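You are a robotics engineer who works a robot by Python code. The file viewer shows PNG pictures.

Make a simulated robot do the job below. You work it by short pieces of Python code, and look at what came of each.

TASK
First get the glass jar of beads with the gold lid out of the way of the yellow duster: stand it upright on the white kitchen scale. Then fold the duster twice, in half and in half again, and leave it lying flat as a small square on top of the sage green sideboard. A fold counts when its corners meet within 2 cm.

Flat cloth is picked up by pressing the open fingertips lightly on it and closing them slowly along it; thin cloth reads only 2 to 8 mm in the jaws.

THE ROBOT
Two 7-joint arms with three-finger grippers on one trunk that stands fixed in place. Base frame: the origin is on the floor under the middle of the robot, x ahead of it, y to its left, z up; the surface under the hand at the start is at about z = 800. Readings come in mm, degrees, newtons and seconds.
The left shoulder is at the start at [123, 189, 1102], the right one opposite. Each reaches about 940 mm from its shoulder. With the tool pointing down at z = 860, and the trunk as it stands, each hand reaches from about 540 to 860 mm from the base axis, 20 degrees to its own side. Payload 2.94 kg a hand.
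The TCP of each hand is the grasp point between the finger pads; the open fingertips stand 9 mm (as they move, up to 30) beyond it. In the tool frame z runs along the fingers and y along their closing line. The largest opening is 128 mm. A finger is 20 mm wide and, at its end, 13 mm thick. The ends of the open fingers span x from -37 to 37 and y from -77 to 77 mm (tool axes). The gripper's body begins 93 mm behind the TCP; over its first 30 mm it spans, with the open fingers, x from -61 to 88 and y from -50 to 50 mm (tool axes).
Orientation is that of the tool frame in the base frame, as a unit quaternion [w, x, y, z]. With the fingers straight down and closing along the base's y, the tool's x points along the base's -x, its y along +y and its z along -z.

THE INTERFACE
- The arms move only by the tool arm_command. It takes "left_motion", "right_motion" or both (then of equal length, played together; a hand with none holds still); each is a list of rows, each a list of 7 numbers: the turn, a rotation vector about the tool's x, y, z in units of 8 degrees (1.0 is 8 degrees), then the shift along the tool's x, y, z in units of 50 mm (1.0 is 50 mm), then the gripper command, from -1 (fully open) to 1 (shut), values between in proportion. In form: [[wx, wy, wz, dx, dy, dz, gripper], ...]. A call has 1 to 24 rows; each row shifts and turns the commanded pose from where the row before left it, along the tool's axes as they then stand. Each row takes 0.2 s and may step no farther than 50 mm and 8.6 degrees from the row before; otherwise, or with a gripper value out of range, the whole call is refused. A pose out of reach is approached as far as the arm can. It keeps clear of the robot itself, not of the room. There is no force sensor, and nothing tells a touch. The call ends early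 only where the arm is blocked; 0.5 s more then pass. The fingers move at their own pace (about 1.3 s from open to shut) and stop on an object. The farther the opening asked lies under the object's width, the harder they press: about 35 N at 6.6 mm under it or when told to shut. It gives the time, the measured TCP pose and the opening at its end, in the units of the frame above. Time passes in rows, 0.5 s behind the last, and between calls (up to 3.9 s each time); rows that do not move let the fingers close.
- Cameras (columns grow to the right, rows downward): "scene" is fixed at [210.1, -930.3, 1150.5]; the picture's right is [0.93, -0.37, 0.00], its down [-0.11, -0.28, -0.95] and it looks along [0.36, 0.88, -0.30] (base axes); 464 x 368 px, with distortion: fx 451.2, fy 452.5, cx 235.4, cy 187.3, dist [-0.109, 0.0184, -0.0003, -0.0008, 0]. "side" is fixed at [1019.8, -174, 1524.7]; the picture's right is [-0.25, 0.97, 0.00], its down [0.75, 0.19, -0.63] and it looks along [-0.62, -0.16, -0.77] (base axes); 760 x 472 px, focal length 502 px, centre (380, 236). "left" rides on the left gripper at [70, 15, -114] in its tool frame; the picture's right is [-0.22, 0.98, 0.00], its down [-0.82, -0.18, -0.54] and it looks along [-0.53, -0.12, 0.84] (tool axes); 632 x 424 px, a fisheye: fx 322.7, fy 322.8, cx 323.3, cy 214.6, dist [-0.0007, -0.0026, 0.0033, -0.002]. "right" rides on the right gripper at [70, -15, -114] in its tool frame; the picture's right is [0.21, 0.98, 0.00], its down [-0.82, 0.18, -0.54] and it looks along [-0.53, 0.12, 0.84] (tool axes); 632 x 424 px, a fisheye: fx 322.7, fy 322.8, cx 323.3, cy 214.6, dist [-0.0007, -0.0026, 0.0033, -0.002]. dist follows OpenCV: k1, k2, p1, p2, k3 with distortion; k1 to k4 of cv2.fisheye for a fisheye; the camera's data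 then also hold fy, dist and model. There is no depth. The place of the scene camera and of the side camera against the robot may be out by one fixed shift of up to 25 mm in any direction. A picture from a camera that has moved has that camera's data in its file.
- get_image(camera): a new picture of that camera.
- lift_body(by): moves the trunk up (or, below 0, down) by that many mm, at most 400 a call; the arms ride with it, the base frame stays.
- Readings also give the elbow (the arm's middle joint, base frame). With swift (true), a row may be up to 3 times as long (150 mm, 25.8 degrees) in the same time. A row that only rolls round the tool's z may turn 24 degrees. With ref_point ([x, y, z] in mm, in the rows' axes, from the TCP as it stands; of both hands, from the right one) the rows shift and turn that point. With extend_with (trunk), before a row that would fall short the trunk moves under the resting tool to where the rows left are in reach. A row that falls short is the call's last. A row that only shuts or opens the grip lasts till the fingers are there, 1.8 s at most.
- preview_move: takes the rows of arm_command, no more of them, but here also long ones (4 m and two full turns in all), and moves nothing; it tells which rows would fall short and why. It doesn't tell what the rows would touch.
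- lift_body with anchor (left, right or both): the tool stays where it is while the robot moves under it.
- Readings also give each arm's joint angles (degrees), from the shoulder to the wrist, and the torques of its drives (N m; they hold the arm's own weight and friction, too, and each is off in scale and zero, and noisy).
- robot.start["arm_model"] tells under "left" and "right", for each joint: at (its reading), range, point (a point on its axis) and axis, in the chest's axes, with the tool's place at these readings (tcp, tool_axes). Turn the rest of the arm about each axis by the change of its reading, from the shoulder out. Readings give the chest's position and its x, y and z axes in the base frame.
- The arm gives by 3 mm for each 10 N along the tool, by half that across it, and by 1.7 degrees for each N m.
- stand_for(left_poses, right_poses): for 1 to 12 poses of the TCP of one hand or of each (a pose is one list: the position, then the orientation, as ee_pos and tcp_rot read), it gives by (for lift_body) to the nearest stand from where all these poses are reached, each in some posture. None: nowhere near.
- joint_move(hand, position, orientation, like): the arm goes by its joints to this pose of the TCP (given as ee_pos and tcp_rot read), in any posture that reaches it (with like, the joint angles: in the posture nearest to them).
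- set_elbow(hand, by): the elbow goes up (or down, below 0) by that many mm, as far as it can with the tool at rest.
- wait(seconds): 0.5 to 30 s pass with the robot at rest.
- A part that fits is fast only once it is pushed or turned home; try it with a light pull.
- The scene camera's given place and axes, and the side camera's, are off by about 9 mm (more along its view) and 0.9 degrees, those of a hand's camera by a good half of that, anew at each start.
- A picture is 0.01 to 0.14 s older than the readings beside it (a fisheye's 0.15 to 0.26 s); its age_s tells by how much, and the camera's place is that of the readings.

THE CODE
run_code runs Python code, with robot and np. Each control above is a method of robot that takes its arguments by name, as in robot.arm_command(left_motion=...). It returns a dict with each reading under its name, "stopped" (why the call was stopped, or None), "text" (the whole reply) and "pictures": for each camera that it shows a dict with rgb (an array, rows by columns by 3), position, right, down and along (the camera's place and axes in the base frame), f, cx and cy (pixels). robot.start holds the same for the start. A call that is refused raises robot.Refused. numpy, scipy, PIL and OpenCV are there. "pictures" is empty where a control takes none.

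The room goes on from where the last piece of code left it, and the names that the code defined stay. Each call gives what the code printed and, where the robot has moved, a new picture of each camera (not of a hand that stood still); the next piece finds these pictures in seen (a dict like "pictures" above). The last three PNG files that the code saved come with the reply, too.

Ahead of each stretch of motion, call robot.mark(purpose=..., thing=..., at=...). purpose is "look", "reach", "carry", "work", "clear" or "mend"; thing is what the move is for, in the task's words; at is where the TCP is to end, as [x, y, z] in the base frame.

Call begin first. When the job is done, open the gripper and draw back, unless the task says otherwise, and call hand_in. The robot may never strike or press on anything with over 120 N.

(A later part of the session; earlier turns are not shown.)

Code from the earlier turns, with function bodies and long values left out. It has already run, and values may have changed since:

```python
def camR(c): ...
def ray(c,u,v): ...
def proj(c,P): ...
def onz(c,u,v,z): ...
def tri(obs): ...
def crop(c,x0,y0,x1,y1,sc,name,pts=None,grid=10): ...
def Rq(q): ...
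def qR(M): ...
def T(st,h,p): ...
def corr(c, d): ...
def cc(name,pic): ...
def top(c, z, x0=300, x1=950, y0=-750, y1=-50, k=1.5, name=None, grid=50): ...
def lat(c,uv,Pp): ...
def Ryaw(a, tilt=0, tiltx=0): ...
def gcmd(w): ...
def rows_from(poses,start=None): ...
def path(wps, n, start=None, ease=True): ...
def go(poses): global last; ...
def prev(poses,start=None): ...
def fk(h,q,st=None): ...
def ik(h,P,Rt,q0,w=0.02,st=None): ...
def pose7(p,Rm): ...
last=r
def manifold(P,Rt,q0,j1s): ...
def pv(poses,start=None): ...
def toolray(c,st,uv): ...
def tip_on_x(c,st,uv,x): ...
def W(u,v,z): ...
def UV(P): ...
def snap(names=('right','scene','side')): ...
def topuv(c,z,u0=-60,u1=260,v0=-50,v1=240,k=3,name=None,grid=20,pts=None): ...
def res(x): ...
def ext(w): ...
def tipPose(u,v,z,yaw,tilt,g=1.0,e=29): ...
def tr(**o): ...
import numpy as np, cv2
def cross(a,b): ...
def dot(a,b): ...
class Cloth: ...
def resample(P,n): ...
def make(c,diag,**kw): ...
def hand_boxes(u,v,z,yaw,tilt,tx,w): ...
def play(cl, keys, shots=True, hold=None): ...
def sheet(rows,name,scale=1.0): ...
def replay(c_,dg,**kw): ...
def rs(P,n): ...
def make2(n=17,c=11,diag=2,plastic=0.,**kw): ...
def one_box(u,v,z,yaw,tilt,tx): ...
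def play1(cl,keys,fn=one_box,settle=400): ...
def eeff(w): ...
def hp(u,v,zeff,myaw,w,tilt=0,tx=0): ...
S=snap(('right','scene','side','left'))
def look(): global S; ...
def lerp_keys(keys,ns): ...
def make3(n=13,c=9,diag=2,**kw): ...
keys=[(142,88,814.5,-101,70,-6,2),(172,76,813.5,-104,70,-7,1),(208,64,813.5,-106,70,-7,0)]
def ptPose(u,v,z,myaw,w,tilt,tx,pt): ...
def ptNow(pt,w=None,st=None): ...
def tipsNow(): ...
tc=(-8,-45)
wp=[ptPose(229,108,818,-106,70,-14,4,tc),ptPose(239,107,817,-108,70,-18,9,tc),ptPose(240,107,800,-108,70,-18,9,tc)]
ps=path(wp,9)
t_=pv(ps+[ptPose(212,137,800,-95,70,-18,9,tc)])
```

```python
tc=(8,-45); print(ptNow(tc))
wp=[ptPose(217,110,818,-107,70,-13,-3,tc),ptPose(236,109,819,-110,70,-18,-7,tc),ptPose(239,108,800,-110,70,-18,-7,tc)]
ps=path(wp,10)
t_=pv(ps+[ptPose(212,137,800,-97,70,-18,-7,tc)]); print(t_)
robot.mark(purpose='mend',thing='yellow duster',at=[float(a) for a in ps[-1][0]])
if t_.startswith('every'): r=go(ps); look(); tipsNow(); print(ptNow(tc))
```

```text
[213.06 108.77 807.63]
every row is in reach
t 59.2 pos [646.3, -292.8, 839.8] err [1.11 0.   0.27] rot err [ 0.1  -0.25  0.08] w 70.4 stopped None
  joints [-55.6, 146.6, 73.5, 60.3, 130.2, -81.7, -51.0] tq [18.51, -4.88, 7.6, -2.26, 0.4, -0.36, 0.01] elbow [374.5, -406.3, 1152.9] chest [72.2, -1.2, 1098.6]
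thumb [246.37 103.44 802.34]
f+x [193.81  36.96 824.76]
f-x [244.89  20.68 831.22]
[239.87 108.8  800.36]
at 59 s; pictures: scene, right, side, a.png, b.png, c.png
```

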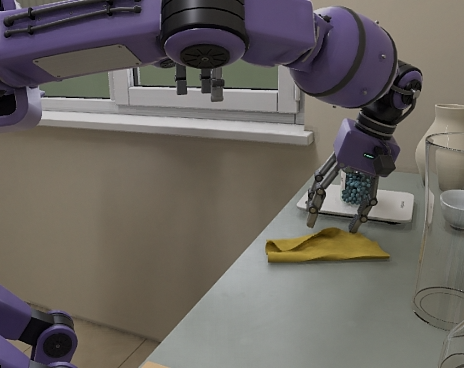

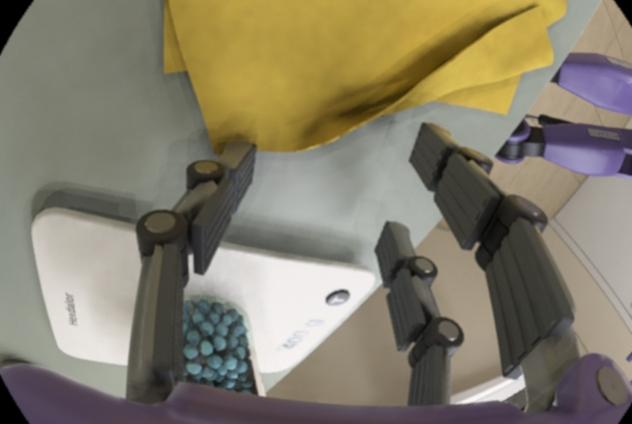

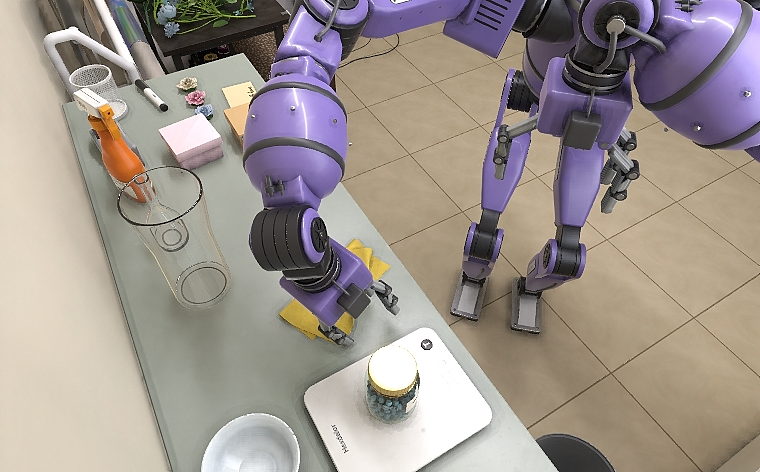

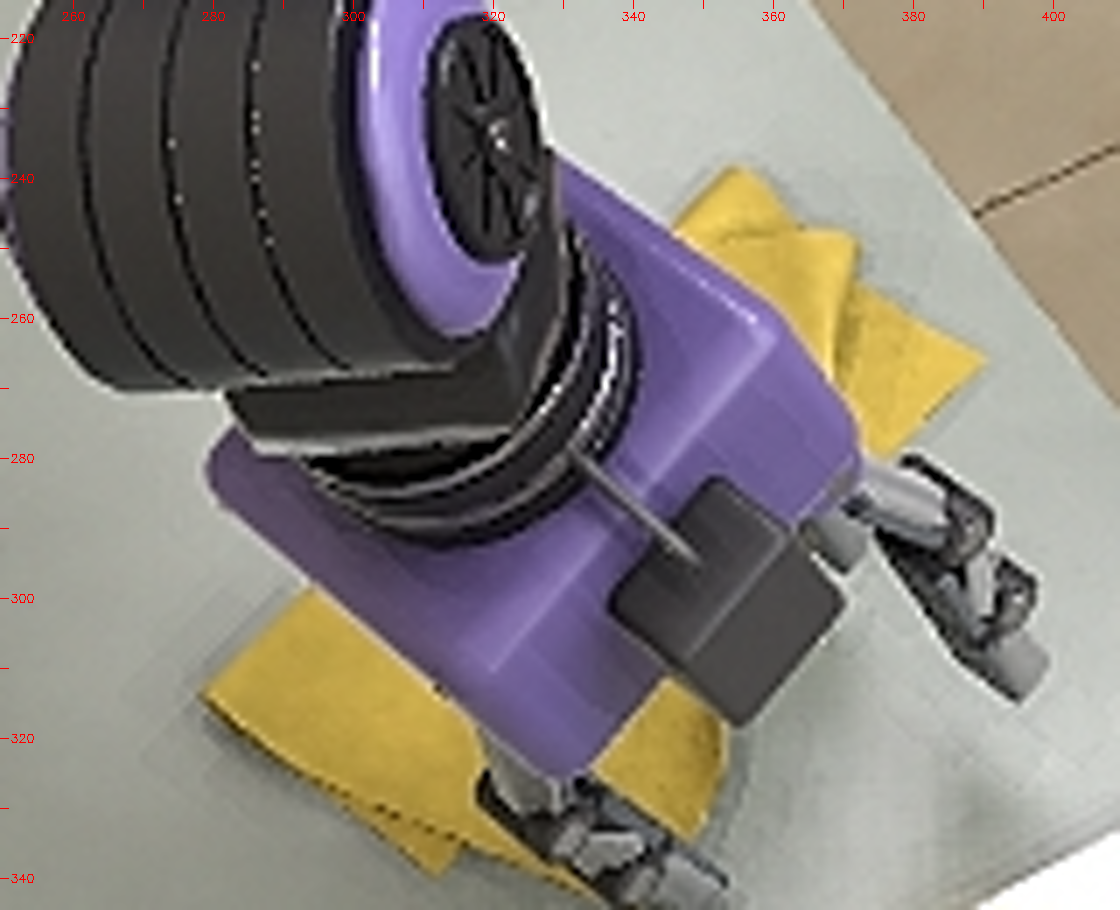

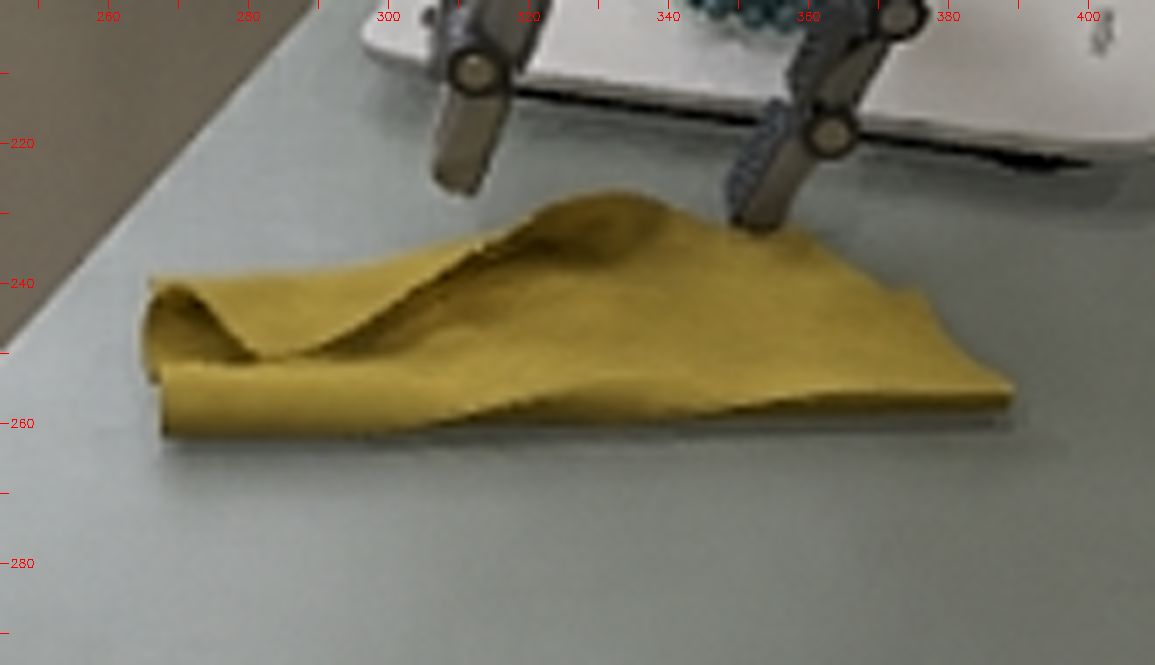

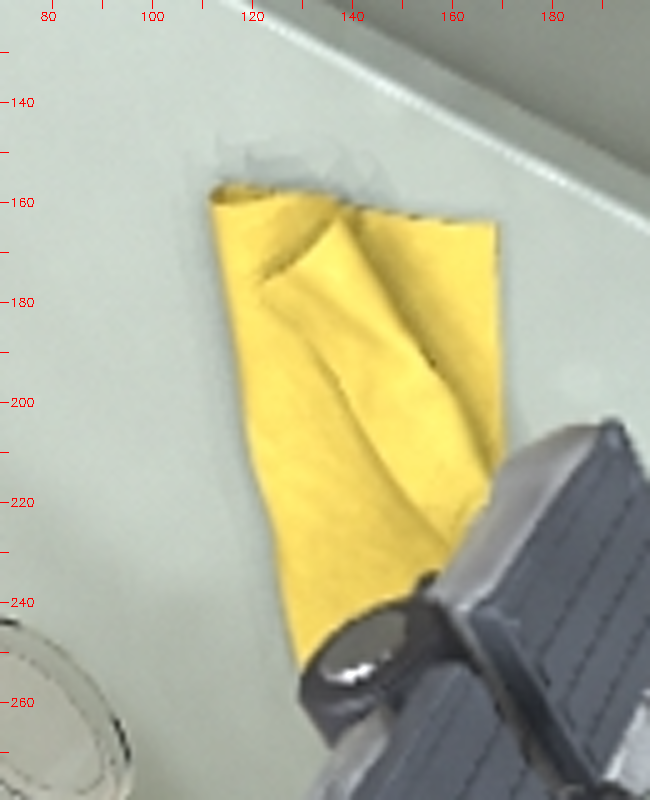

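```python
keys=[(239,108,800,-110),(238.5,108.5,798.5,-110),(224,123,798.5,-104)]
ps=[ptPose(k[0],k[1],k[2],k[3],70,-18,-7,tc) for k in lerp_keys(keys,[1,5])]
robot.mark(purpose='mend',thing='yellow duster',at=[float(a) for a in ps[-1][0]])
r=go(ps); look(); print(ptNow(tc))
topuv(S['right'],803,u0=60,u1=300,v0=-60,v1=200,k=4,name='c.png')
```

```text
t 60.8 pos [646.2, -311.8, 836.9] err [-0.49 -0.67 -1.13] rot err [ 0.23  0.07 -0.1 ] w 70.4 stopped None
  joints [-56.1, 145.0, 72.9, 59.9, 131.0, -80.4, -48.0] tq [18.26, -4.42, 8.89, -3.35, 0.51, -0.43, -0.12] elbow [367.5, -413.9, 1154.5] chest [72.3, -1.3, 1098.6]
[223.25 123.34 797.58]
at 61 s; pictures: scene, right, side, a.png, b.png, c.png
```

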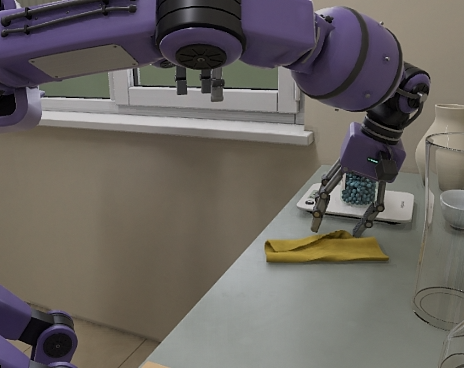

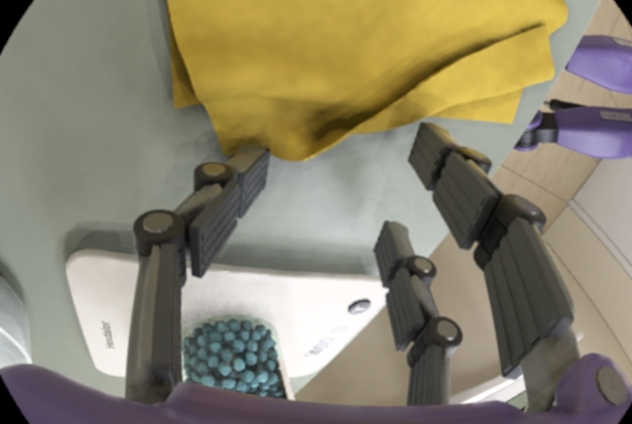

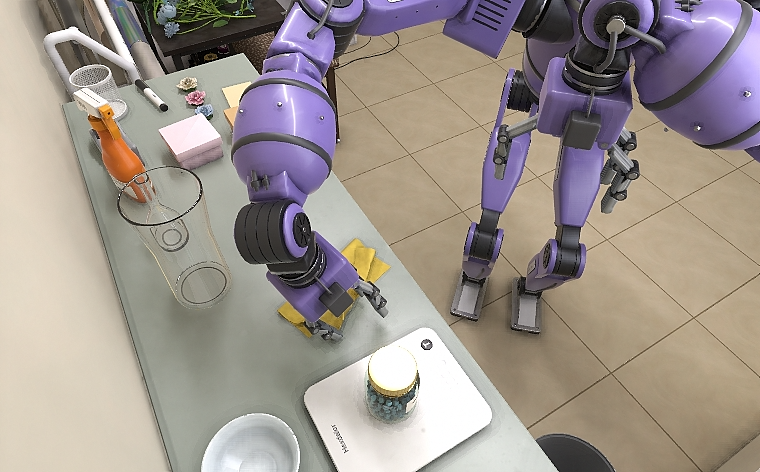

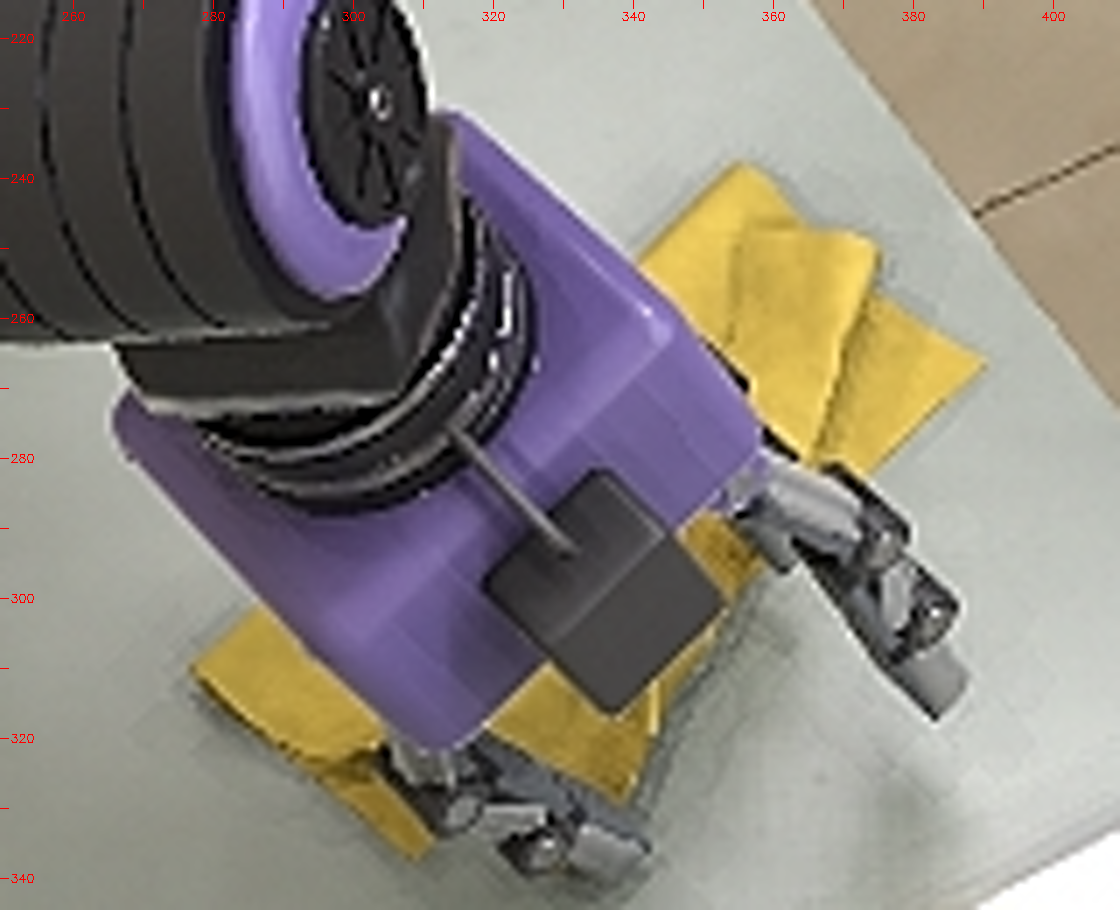

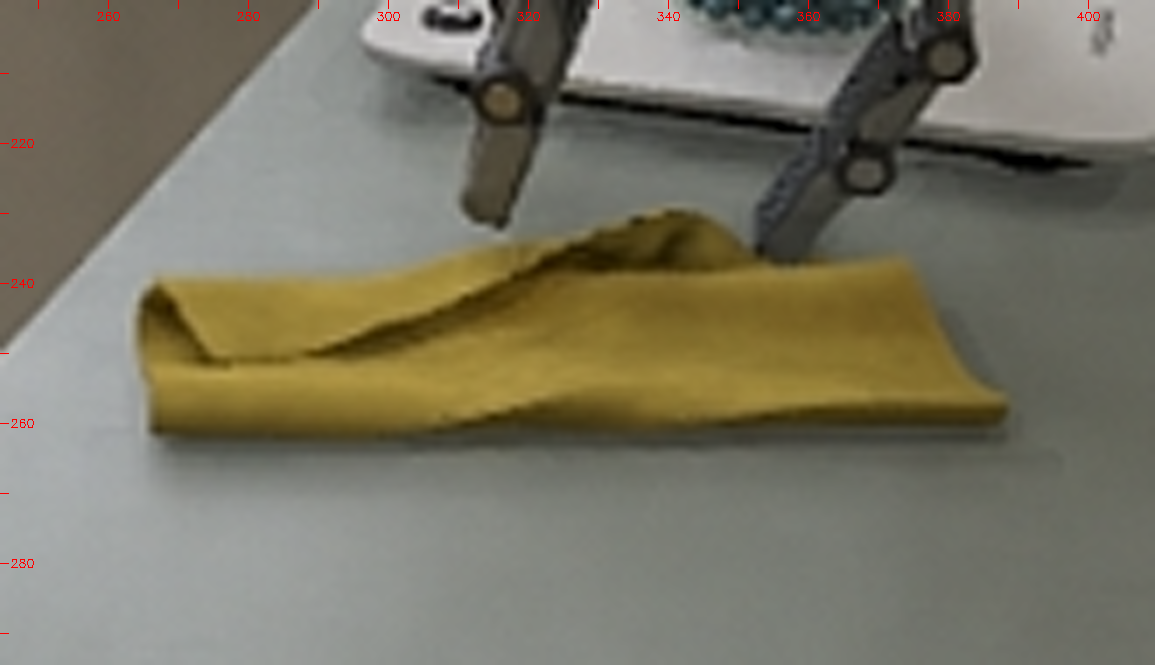

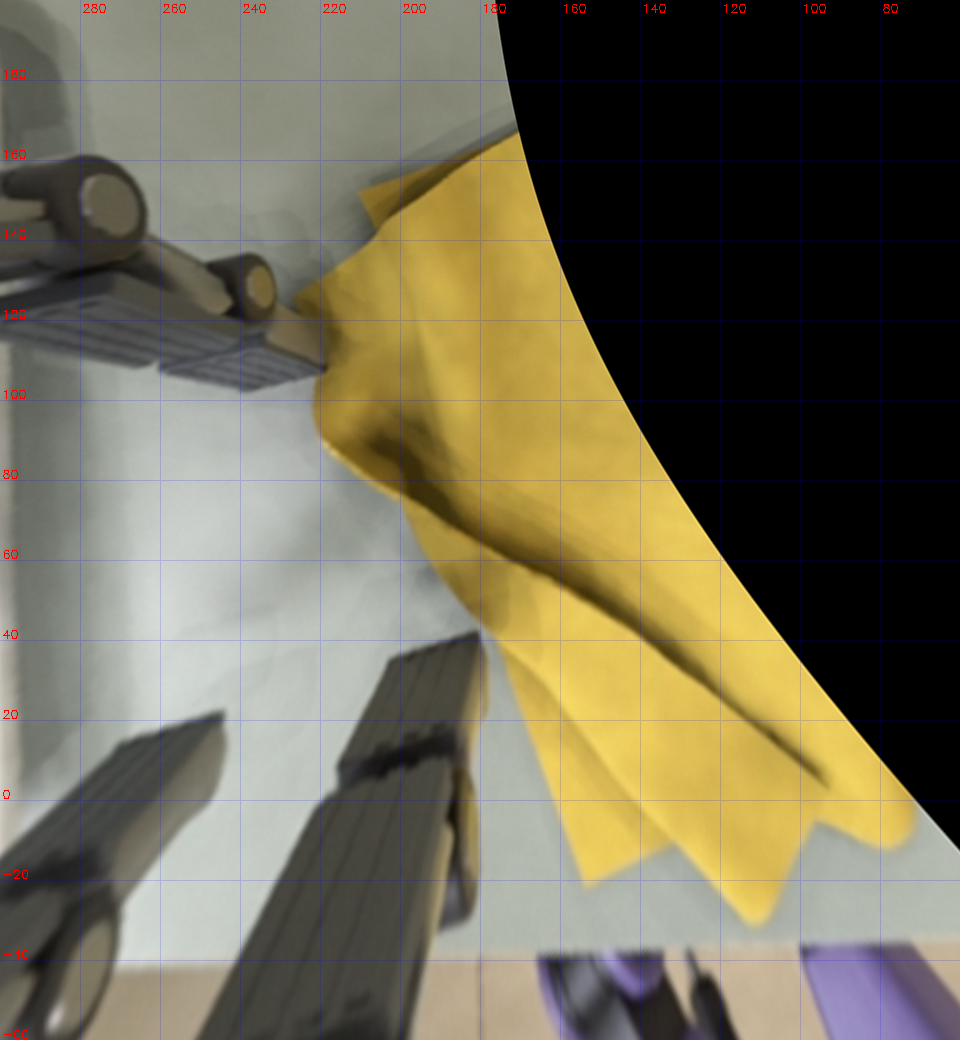

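```python
keys=[(224,123,798.5,-104),(208,151,799.5,-86)]
ps=[ptPose(k[0],k[1],k[2],k[3],70,-18,-7,tc) for k in lerp_keys(keys,[7])]
t_=pv(ps); print(t_)
robot.mark(purpose='mend',thing='yellow duster',at=[float(a) for a in ps[-1][0]])
if t_.startswith('every'):
    r=go(ps); look(); print(ptNow(tc))
    topuv(S['right'],803,u0=60,u1=300,v0=-60,v1=200,k=4,name='c.png')
```

```text
every row is in reach
t 62.4 pos [663.0, -334.4, 839.2] err [0.6  1.1  0.17] rot err [ 0.05 -0.04  0.13] w 70.4 stopped None
  joints [-56.7, 143.0, 71.9, 57.8, 134.2, -76.4, -35.4] tq [17.81, -5.91, 8.43, -2.94, 0.54, -0.13, -0.15] elbow [357.6, -424.9, 1151.9] chest [72.4, -1.3, 1098.6]
[209.09 150.63 799.75]
at 62 s; pictures: scene, right, side, a.png, b.png, c.png
```

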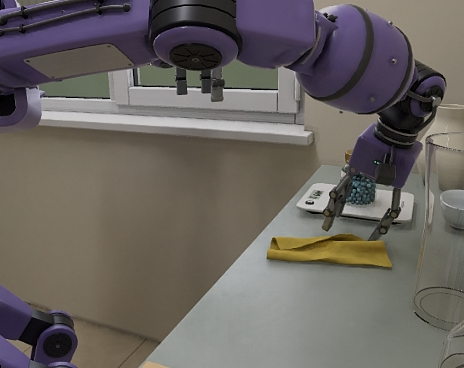

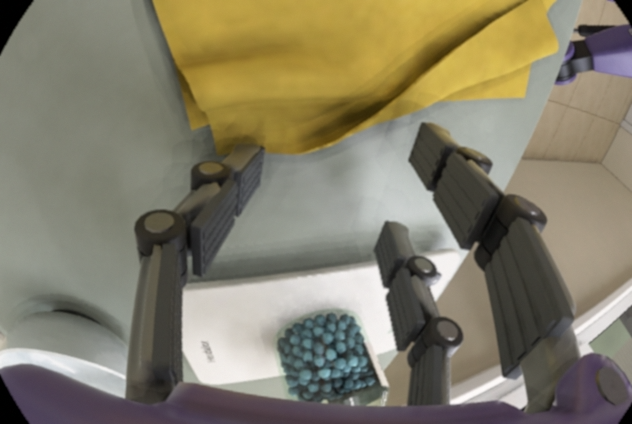

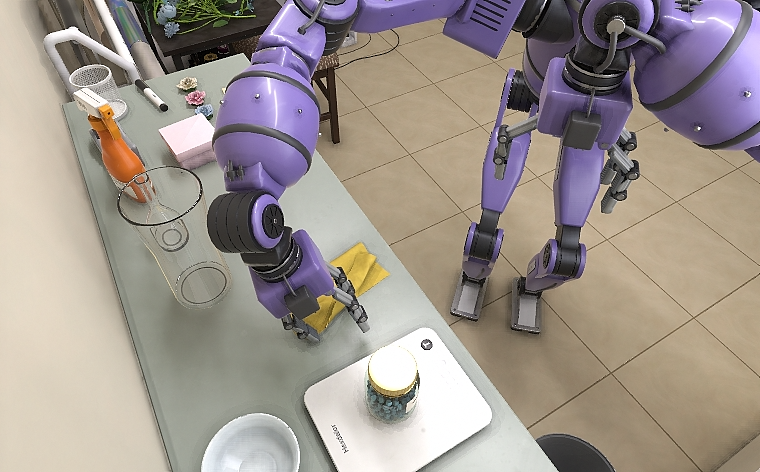

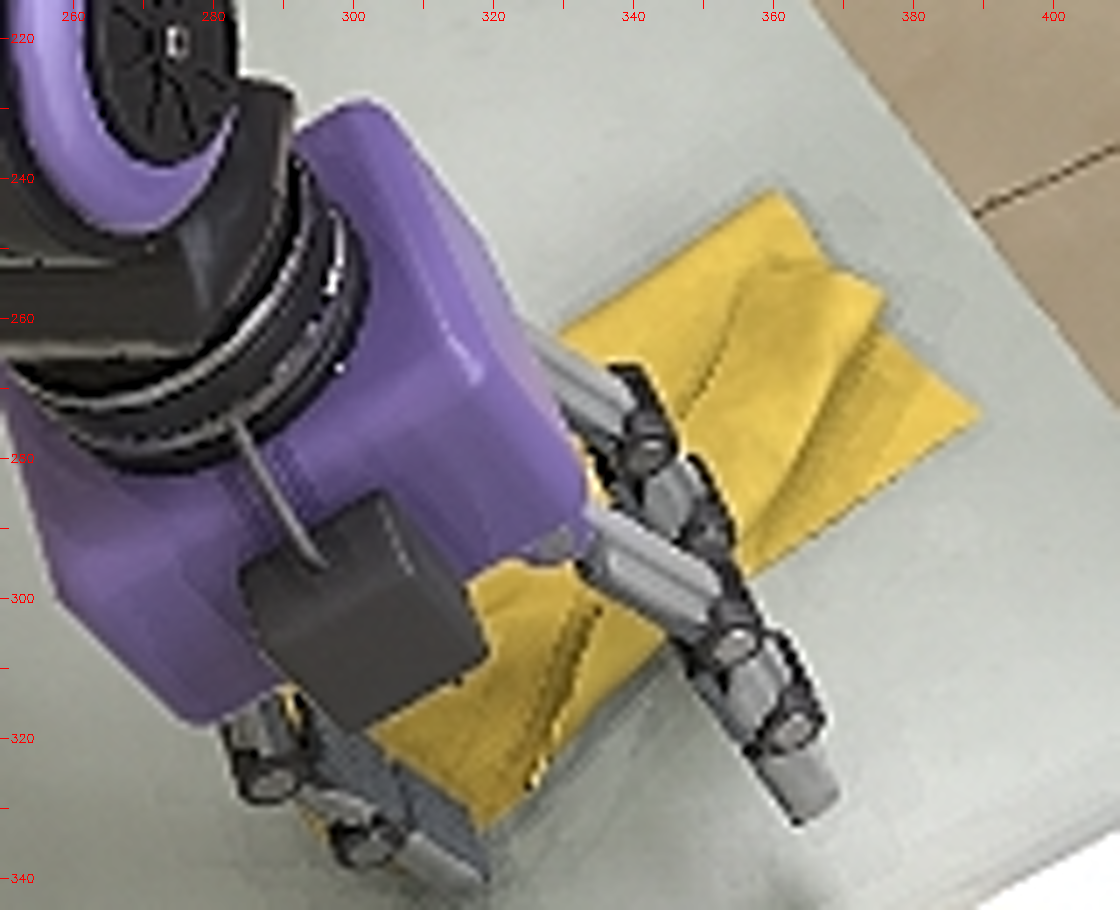

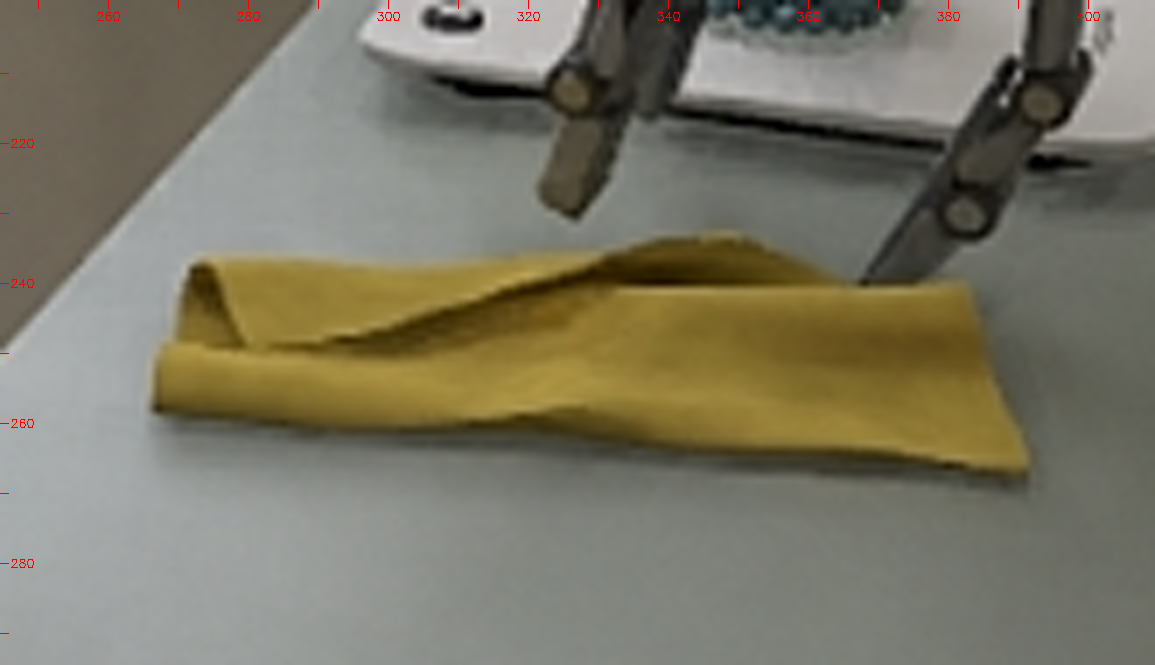

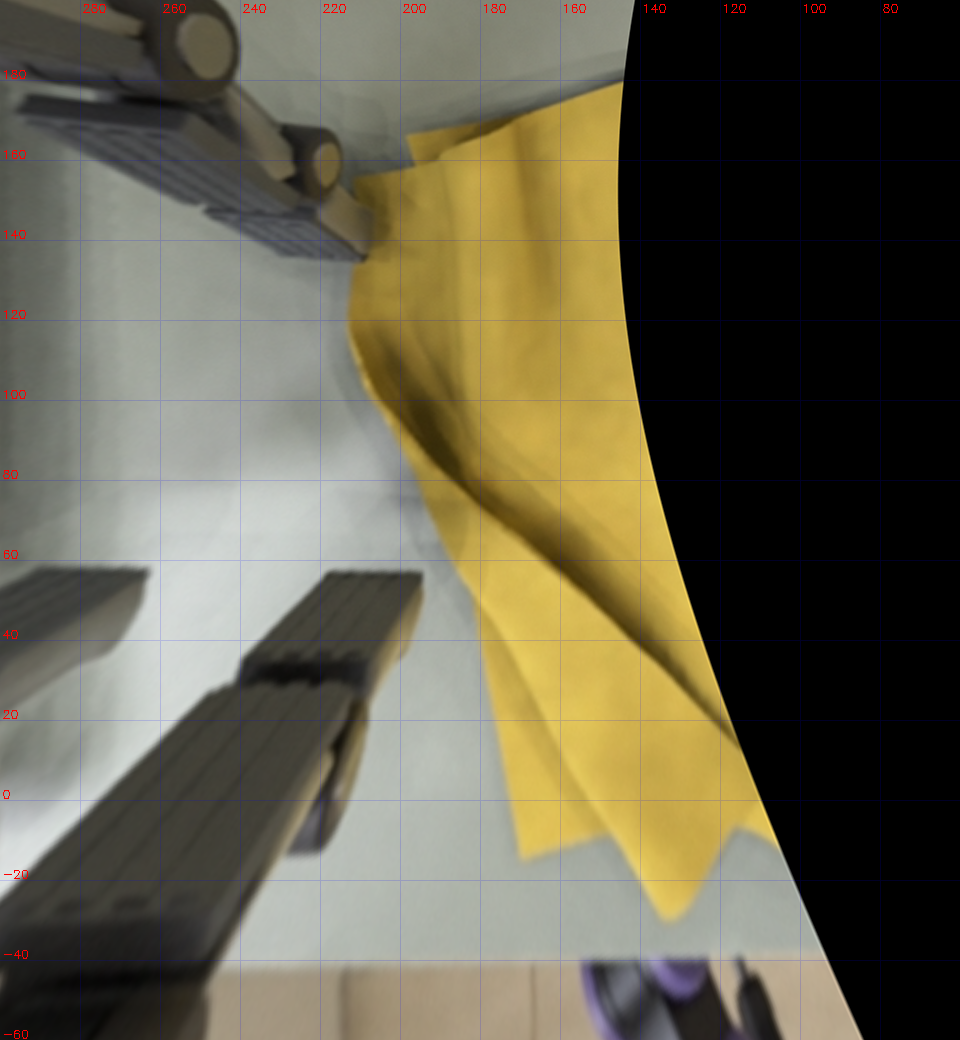

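```python
wp=[ptPose(208,149,815,-86,70,-17,-7,tc),hp(205,125,850,-55,50,-6,-2),hp(200,146,838,-10,20)]
ps=path(wp,14)
t_=pv(ps+[hp(200,146,808,-10,20),hp(125,157,808,-10,20)]); print(t_)
robot.mark(purpose='mend',thing='yellow duster',at=[float(a) for a in ps[-1][0]])
if t_.startswith('every'):
    r=go(ps); look()
    topuv(S['right'],803,u0=60,u1=300,v0=-60,v1=200,k=4,name='c.png')
```

```text
every row is in reach
t 65.6 pos [671.1, -368.2, 866.3] err [-0.04 -1.12 -0.42] rot err [ 0.07 -0.14 -0.17] w 19.4 stopped None
  joints [-43.1, 141.6, 60.1, 68.5, 118.4, -71.6, 51.6] tq [19.08, -1.96, 8.52, -3.87, -0.09, 0.06, -0.02] elbow [350.4, -421.0, 1192.6] chest [74.1, 0.1, 1096.1]
at 66 s; pictures: scene, right, side, a.png, b.png, c.png
```

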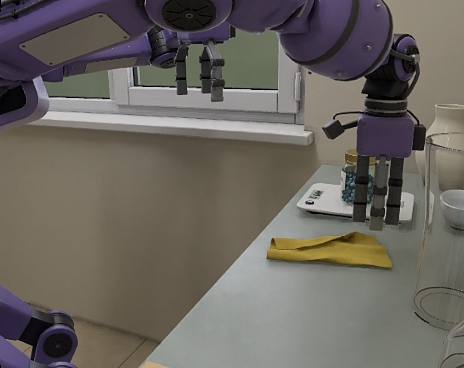

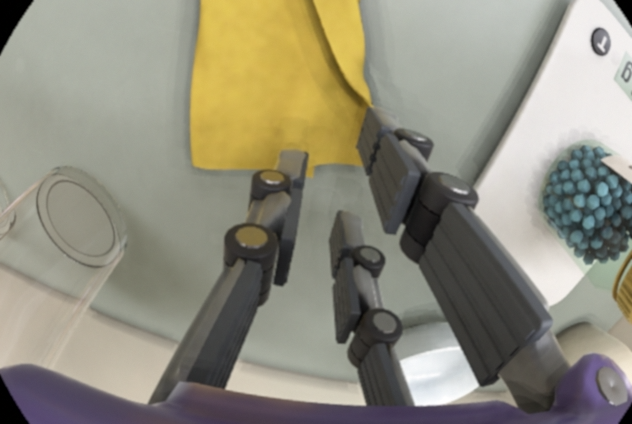

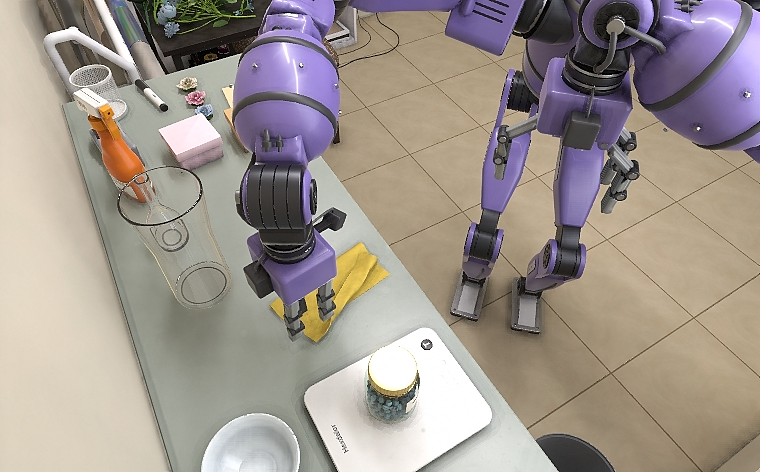

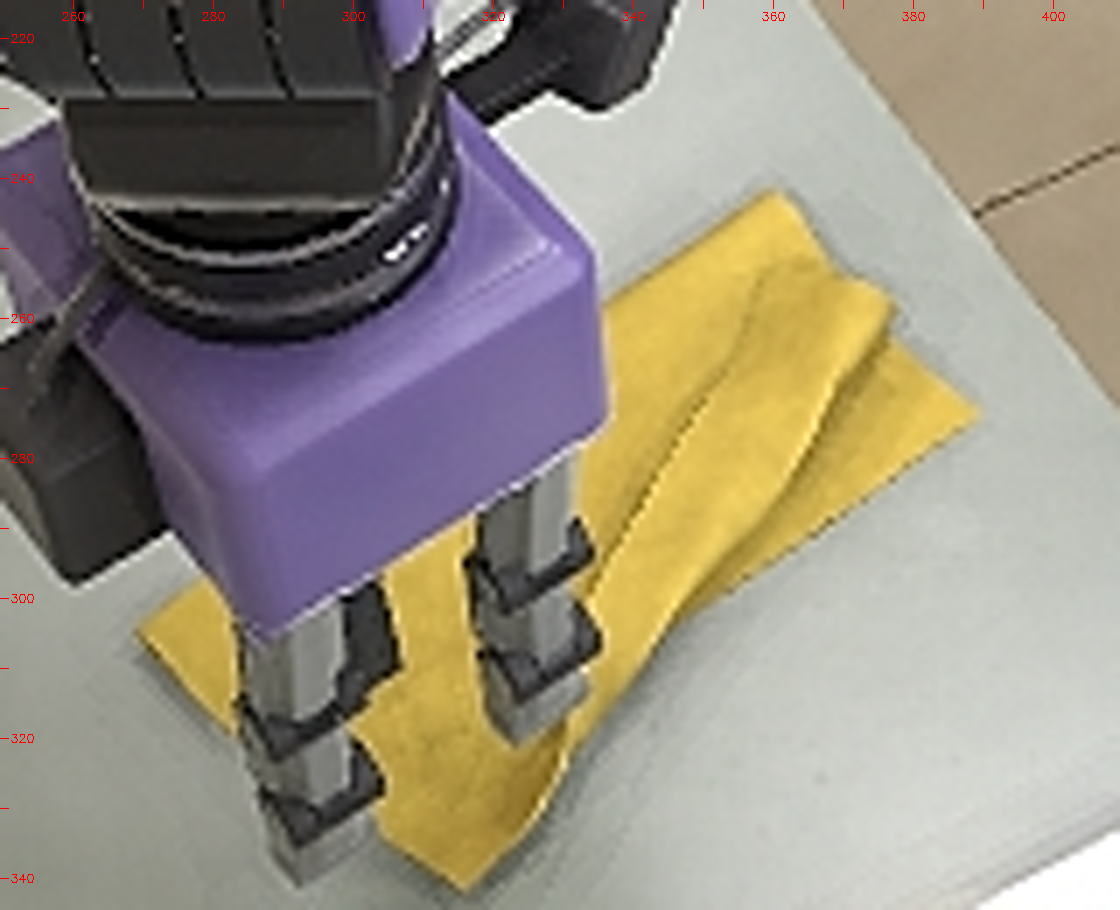

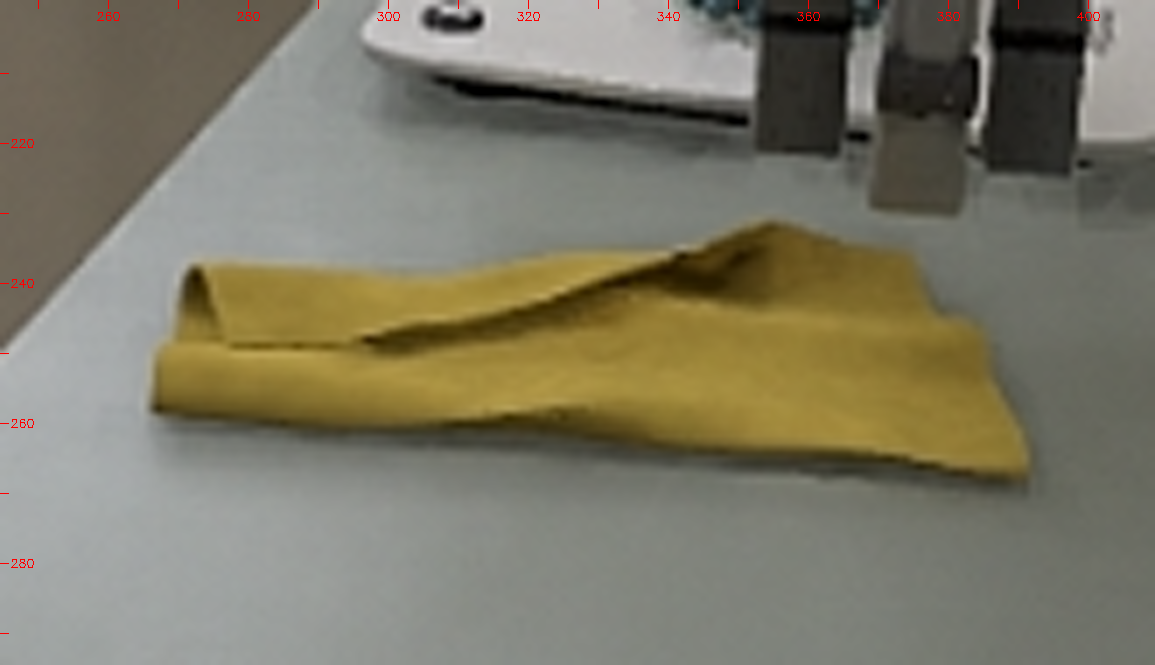

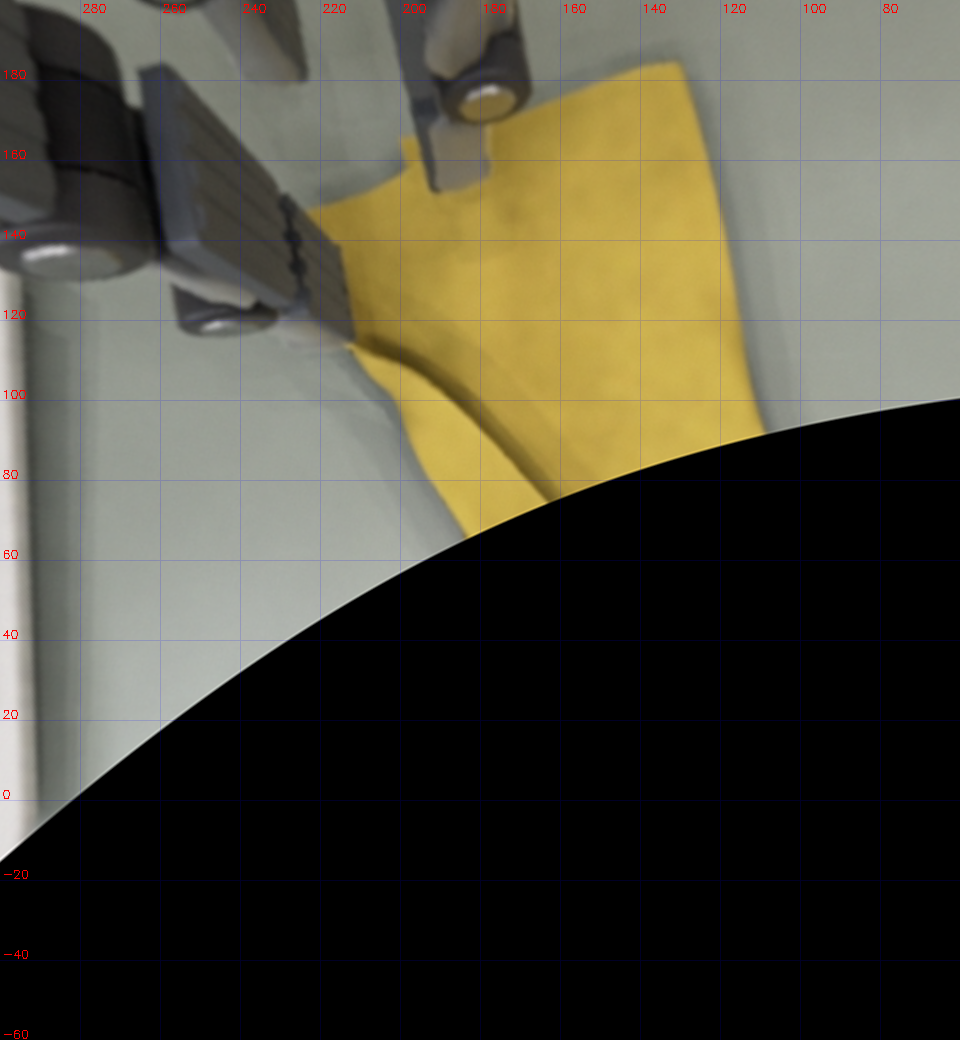

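```python
topuv(S['side'],806,u0=60,u1=260,v0=-50,v1=200,k=4,name='a.png'); topuv(S['left'],806,u0=60,u1=260,v0=-50,v1=200,k=4,name='b.png'); crop(S['left'],105,150,195,290,7,'c.png')
```

```text
at 66 s; pictures: a.png, b.png, c.png
```

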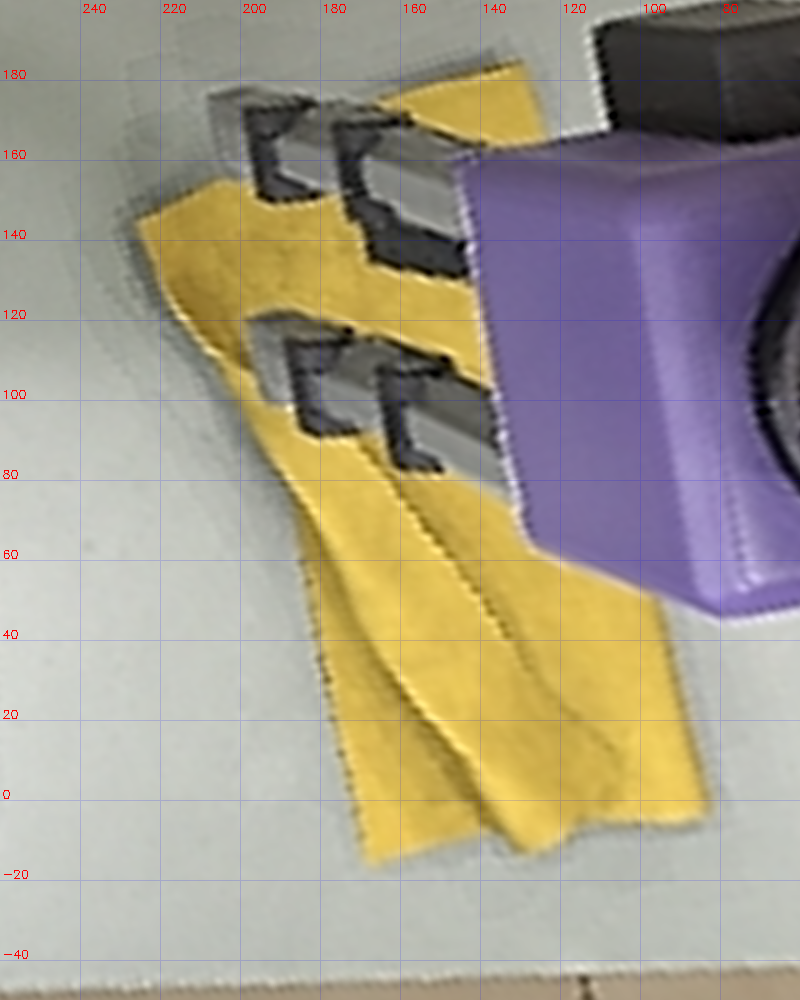

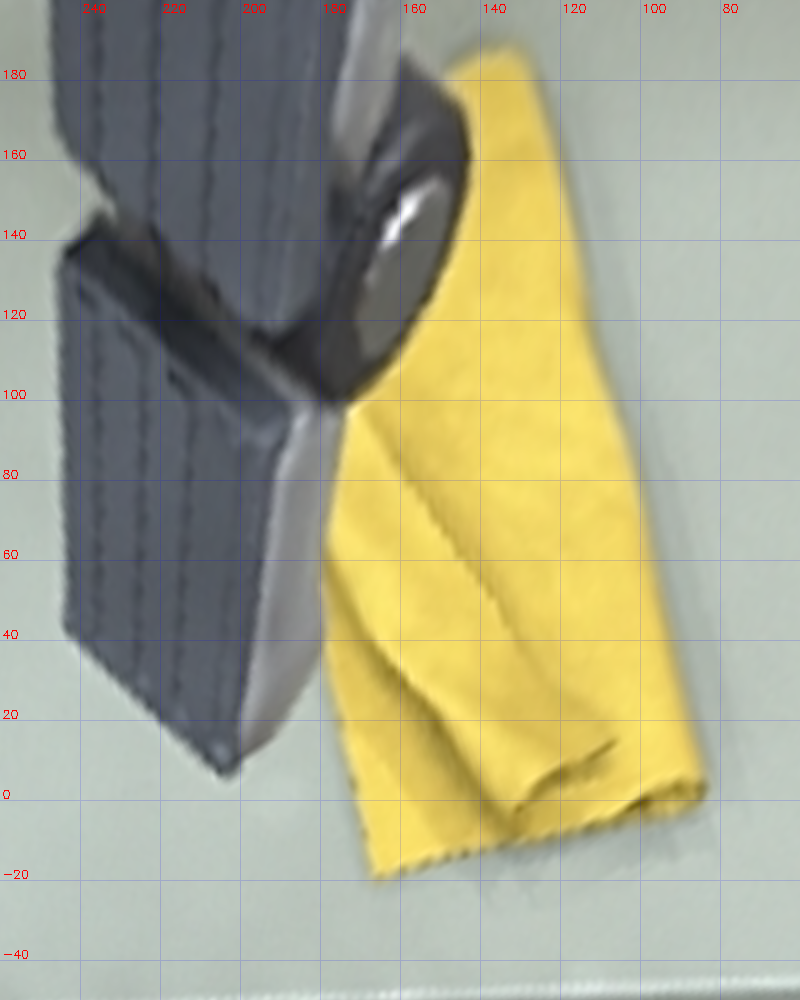

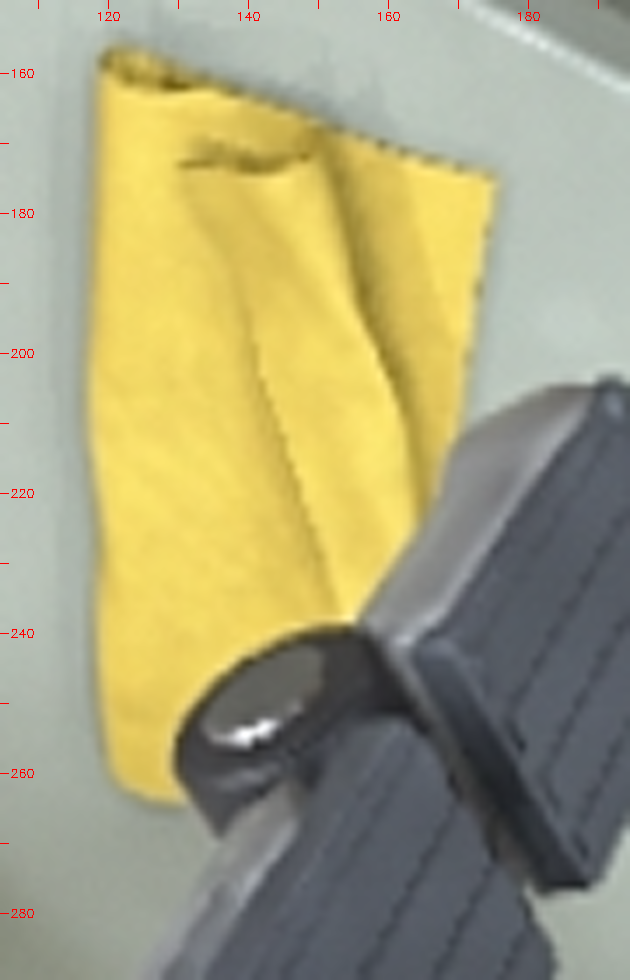

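```python
def thumbPose(u,v,z,myaw,w,tilt,tx=0,g=None):
    p,Rm,gg=ptPose(u,v,z,myaw,w,tilt,tx,(0,-(w/2+6.5))); return p,Rm,(gg if g is None else gcmd(g))
ps=path([thumbPose(135,95,838,-30,6,-3),thumbPose(122.5,83,818,-32,6,-3.5),thumbPose(122.5,83,803.5,-32,6,-3.5)],12)
t_=pv(ps+[thumbPose(122.5,83,803.5,-32,80,-3.5)]); print(t_)
robot.mark(purpose='mend',thing='yellow duster',at=[float(a) for a in ps[-1][0]])
if t_.startswith('every'): r=go(ps); look(); tipsNow()
```

```text
every row is in reach
t 69.0 pos [572.1, -365.6, 831.7] err [-1.41  0.73 -0.02] rot err [ 0.24 -0.15  0.17] w 0.0 stopped None
  joints [-39.8, 126.0, 57.1, 94.8, 110.0, -63.7, 40.4] tq [14.07, 0.53, 10.2, -2.45, 0.01, 0.21, -0.05] elbow [276.4, -488.3, 1199.1] chest [74.0, -0.0, 1096.2]
thumb [124.4   80.04 804.37]
f+x [121.19  50.26 805.04]
f-x [149.66  96.14 805.18]
at 69 s; pictures: scene, right, side, a.png, b.png, c.png
```

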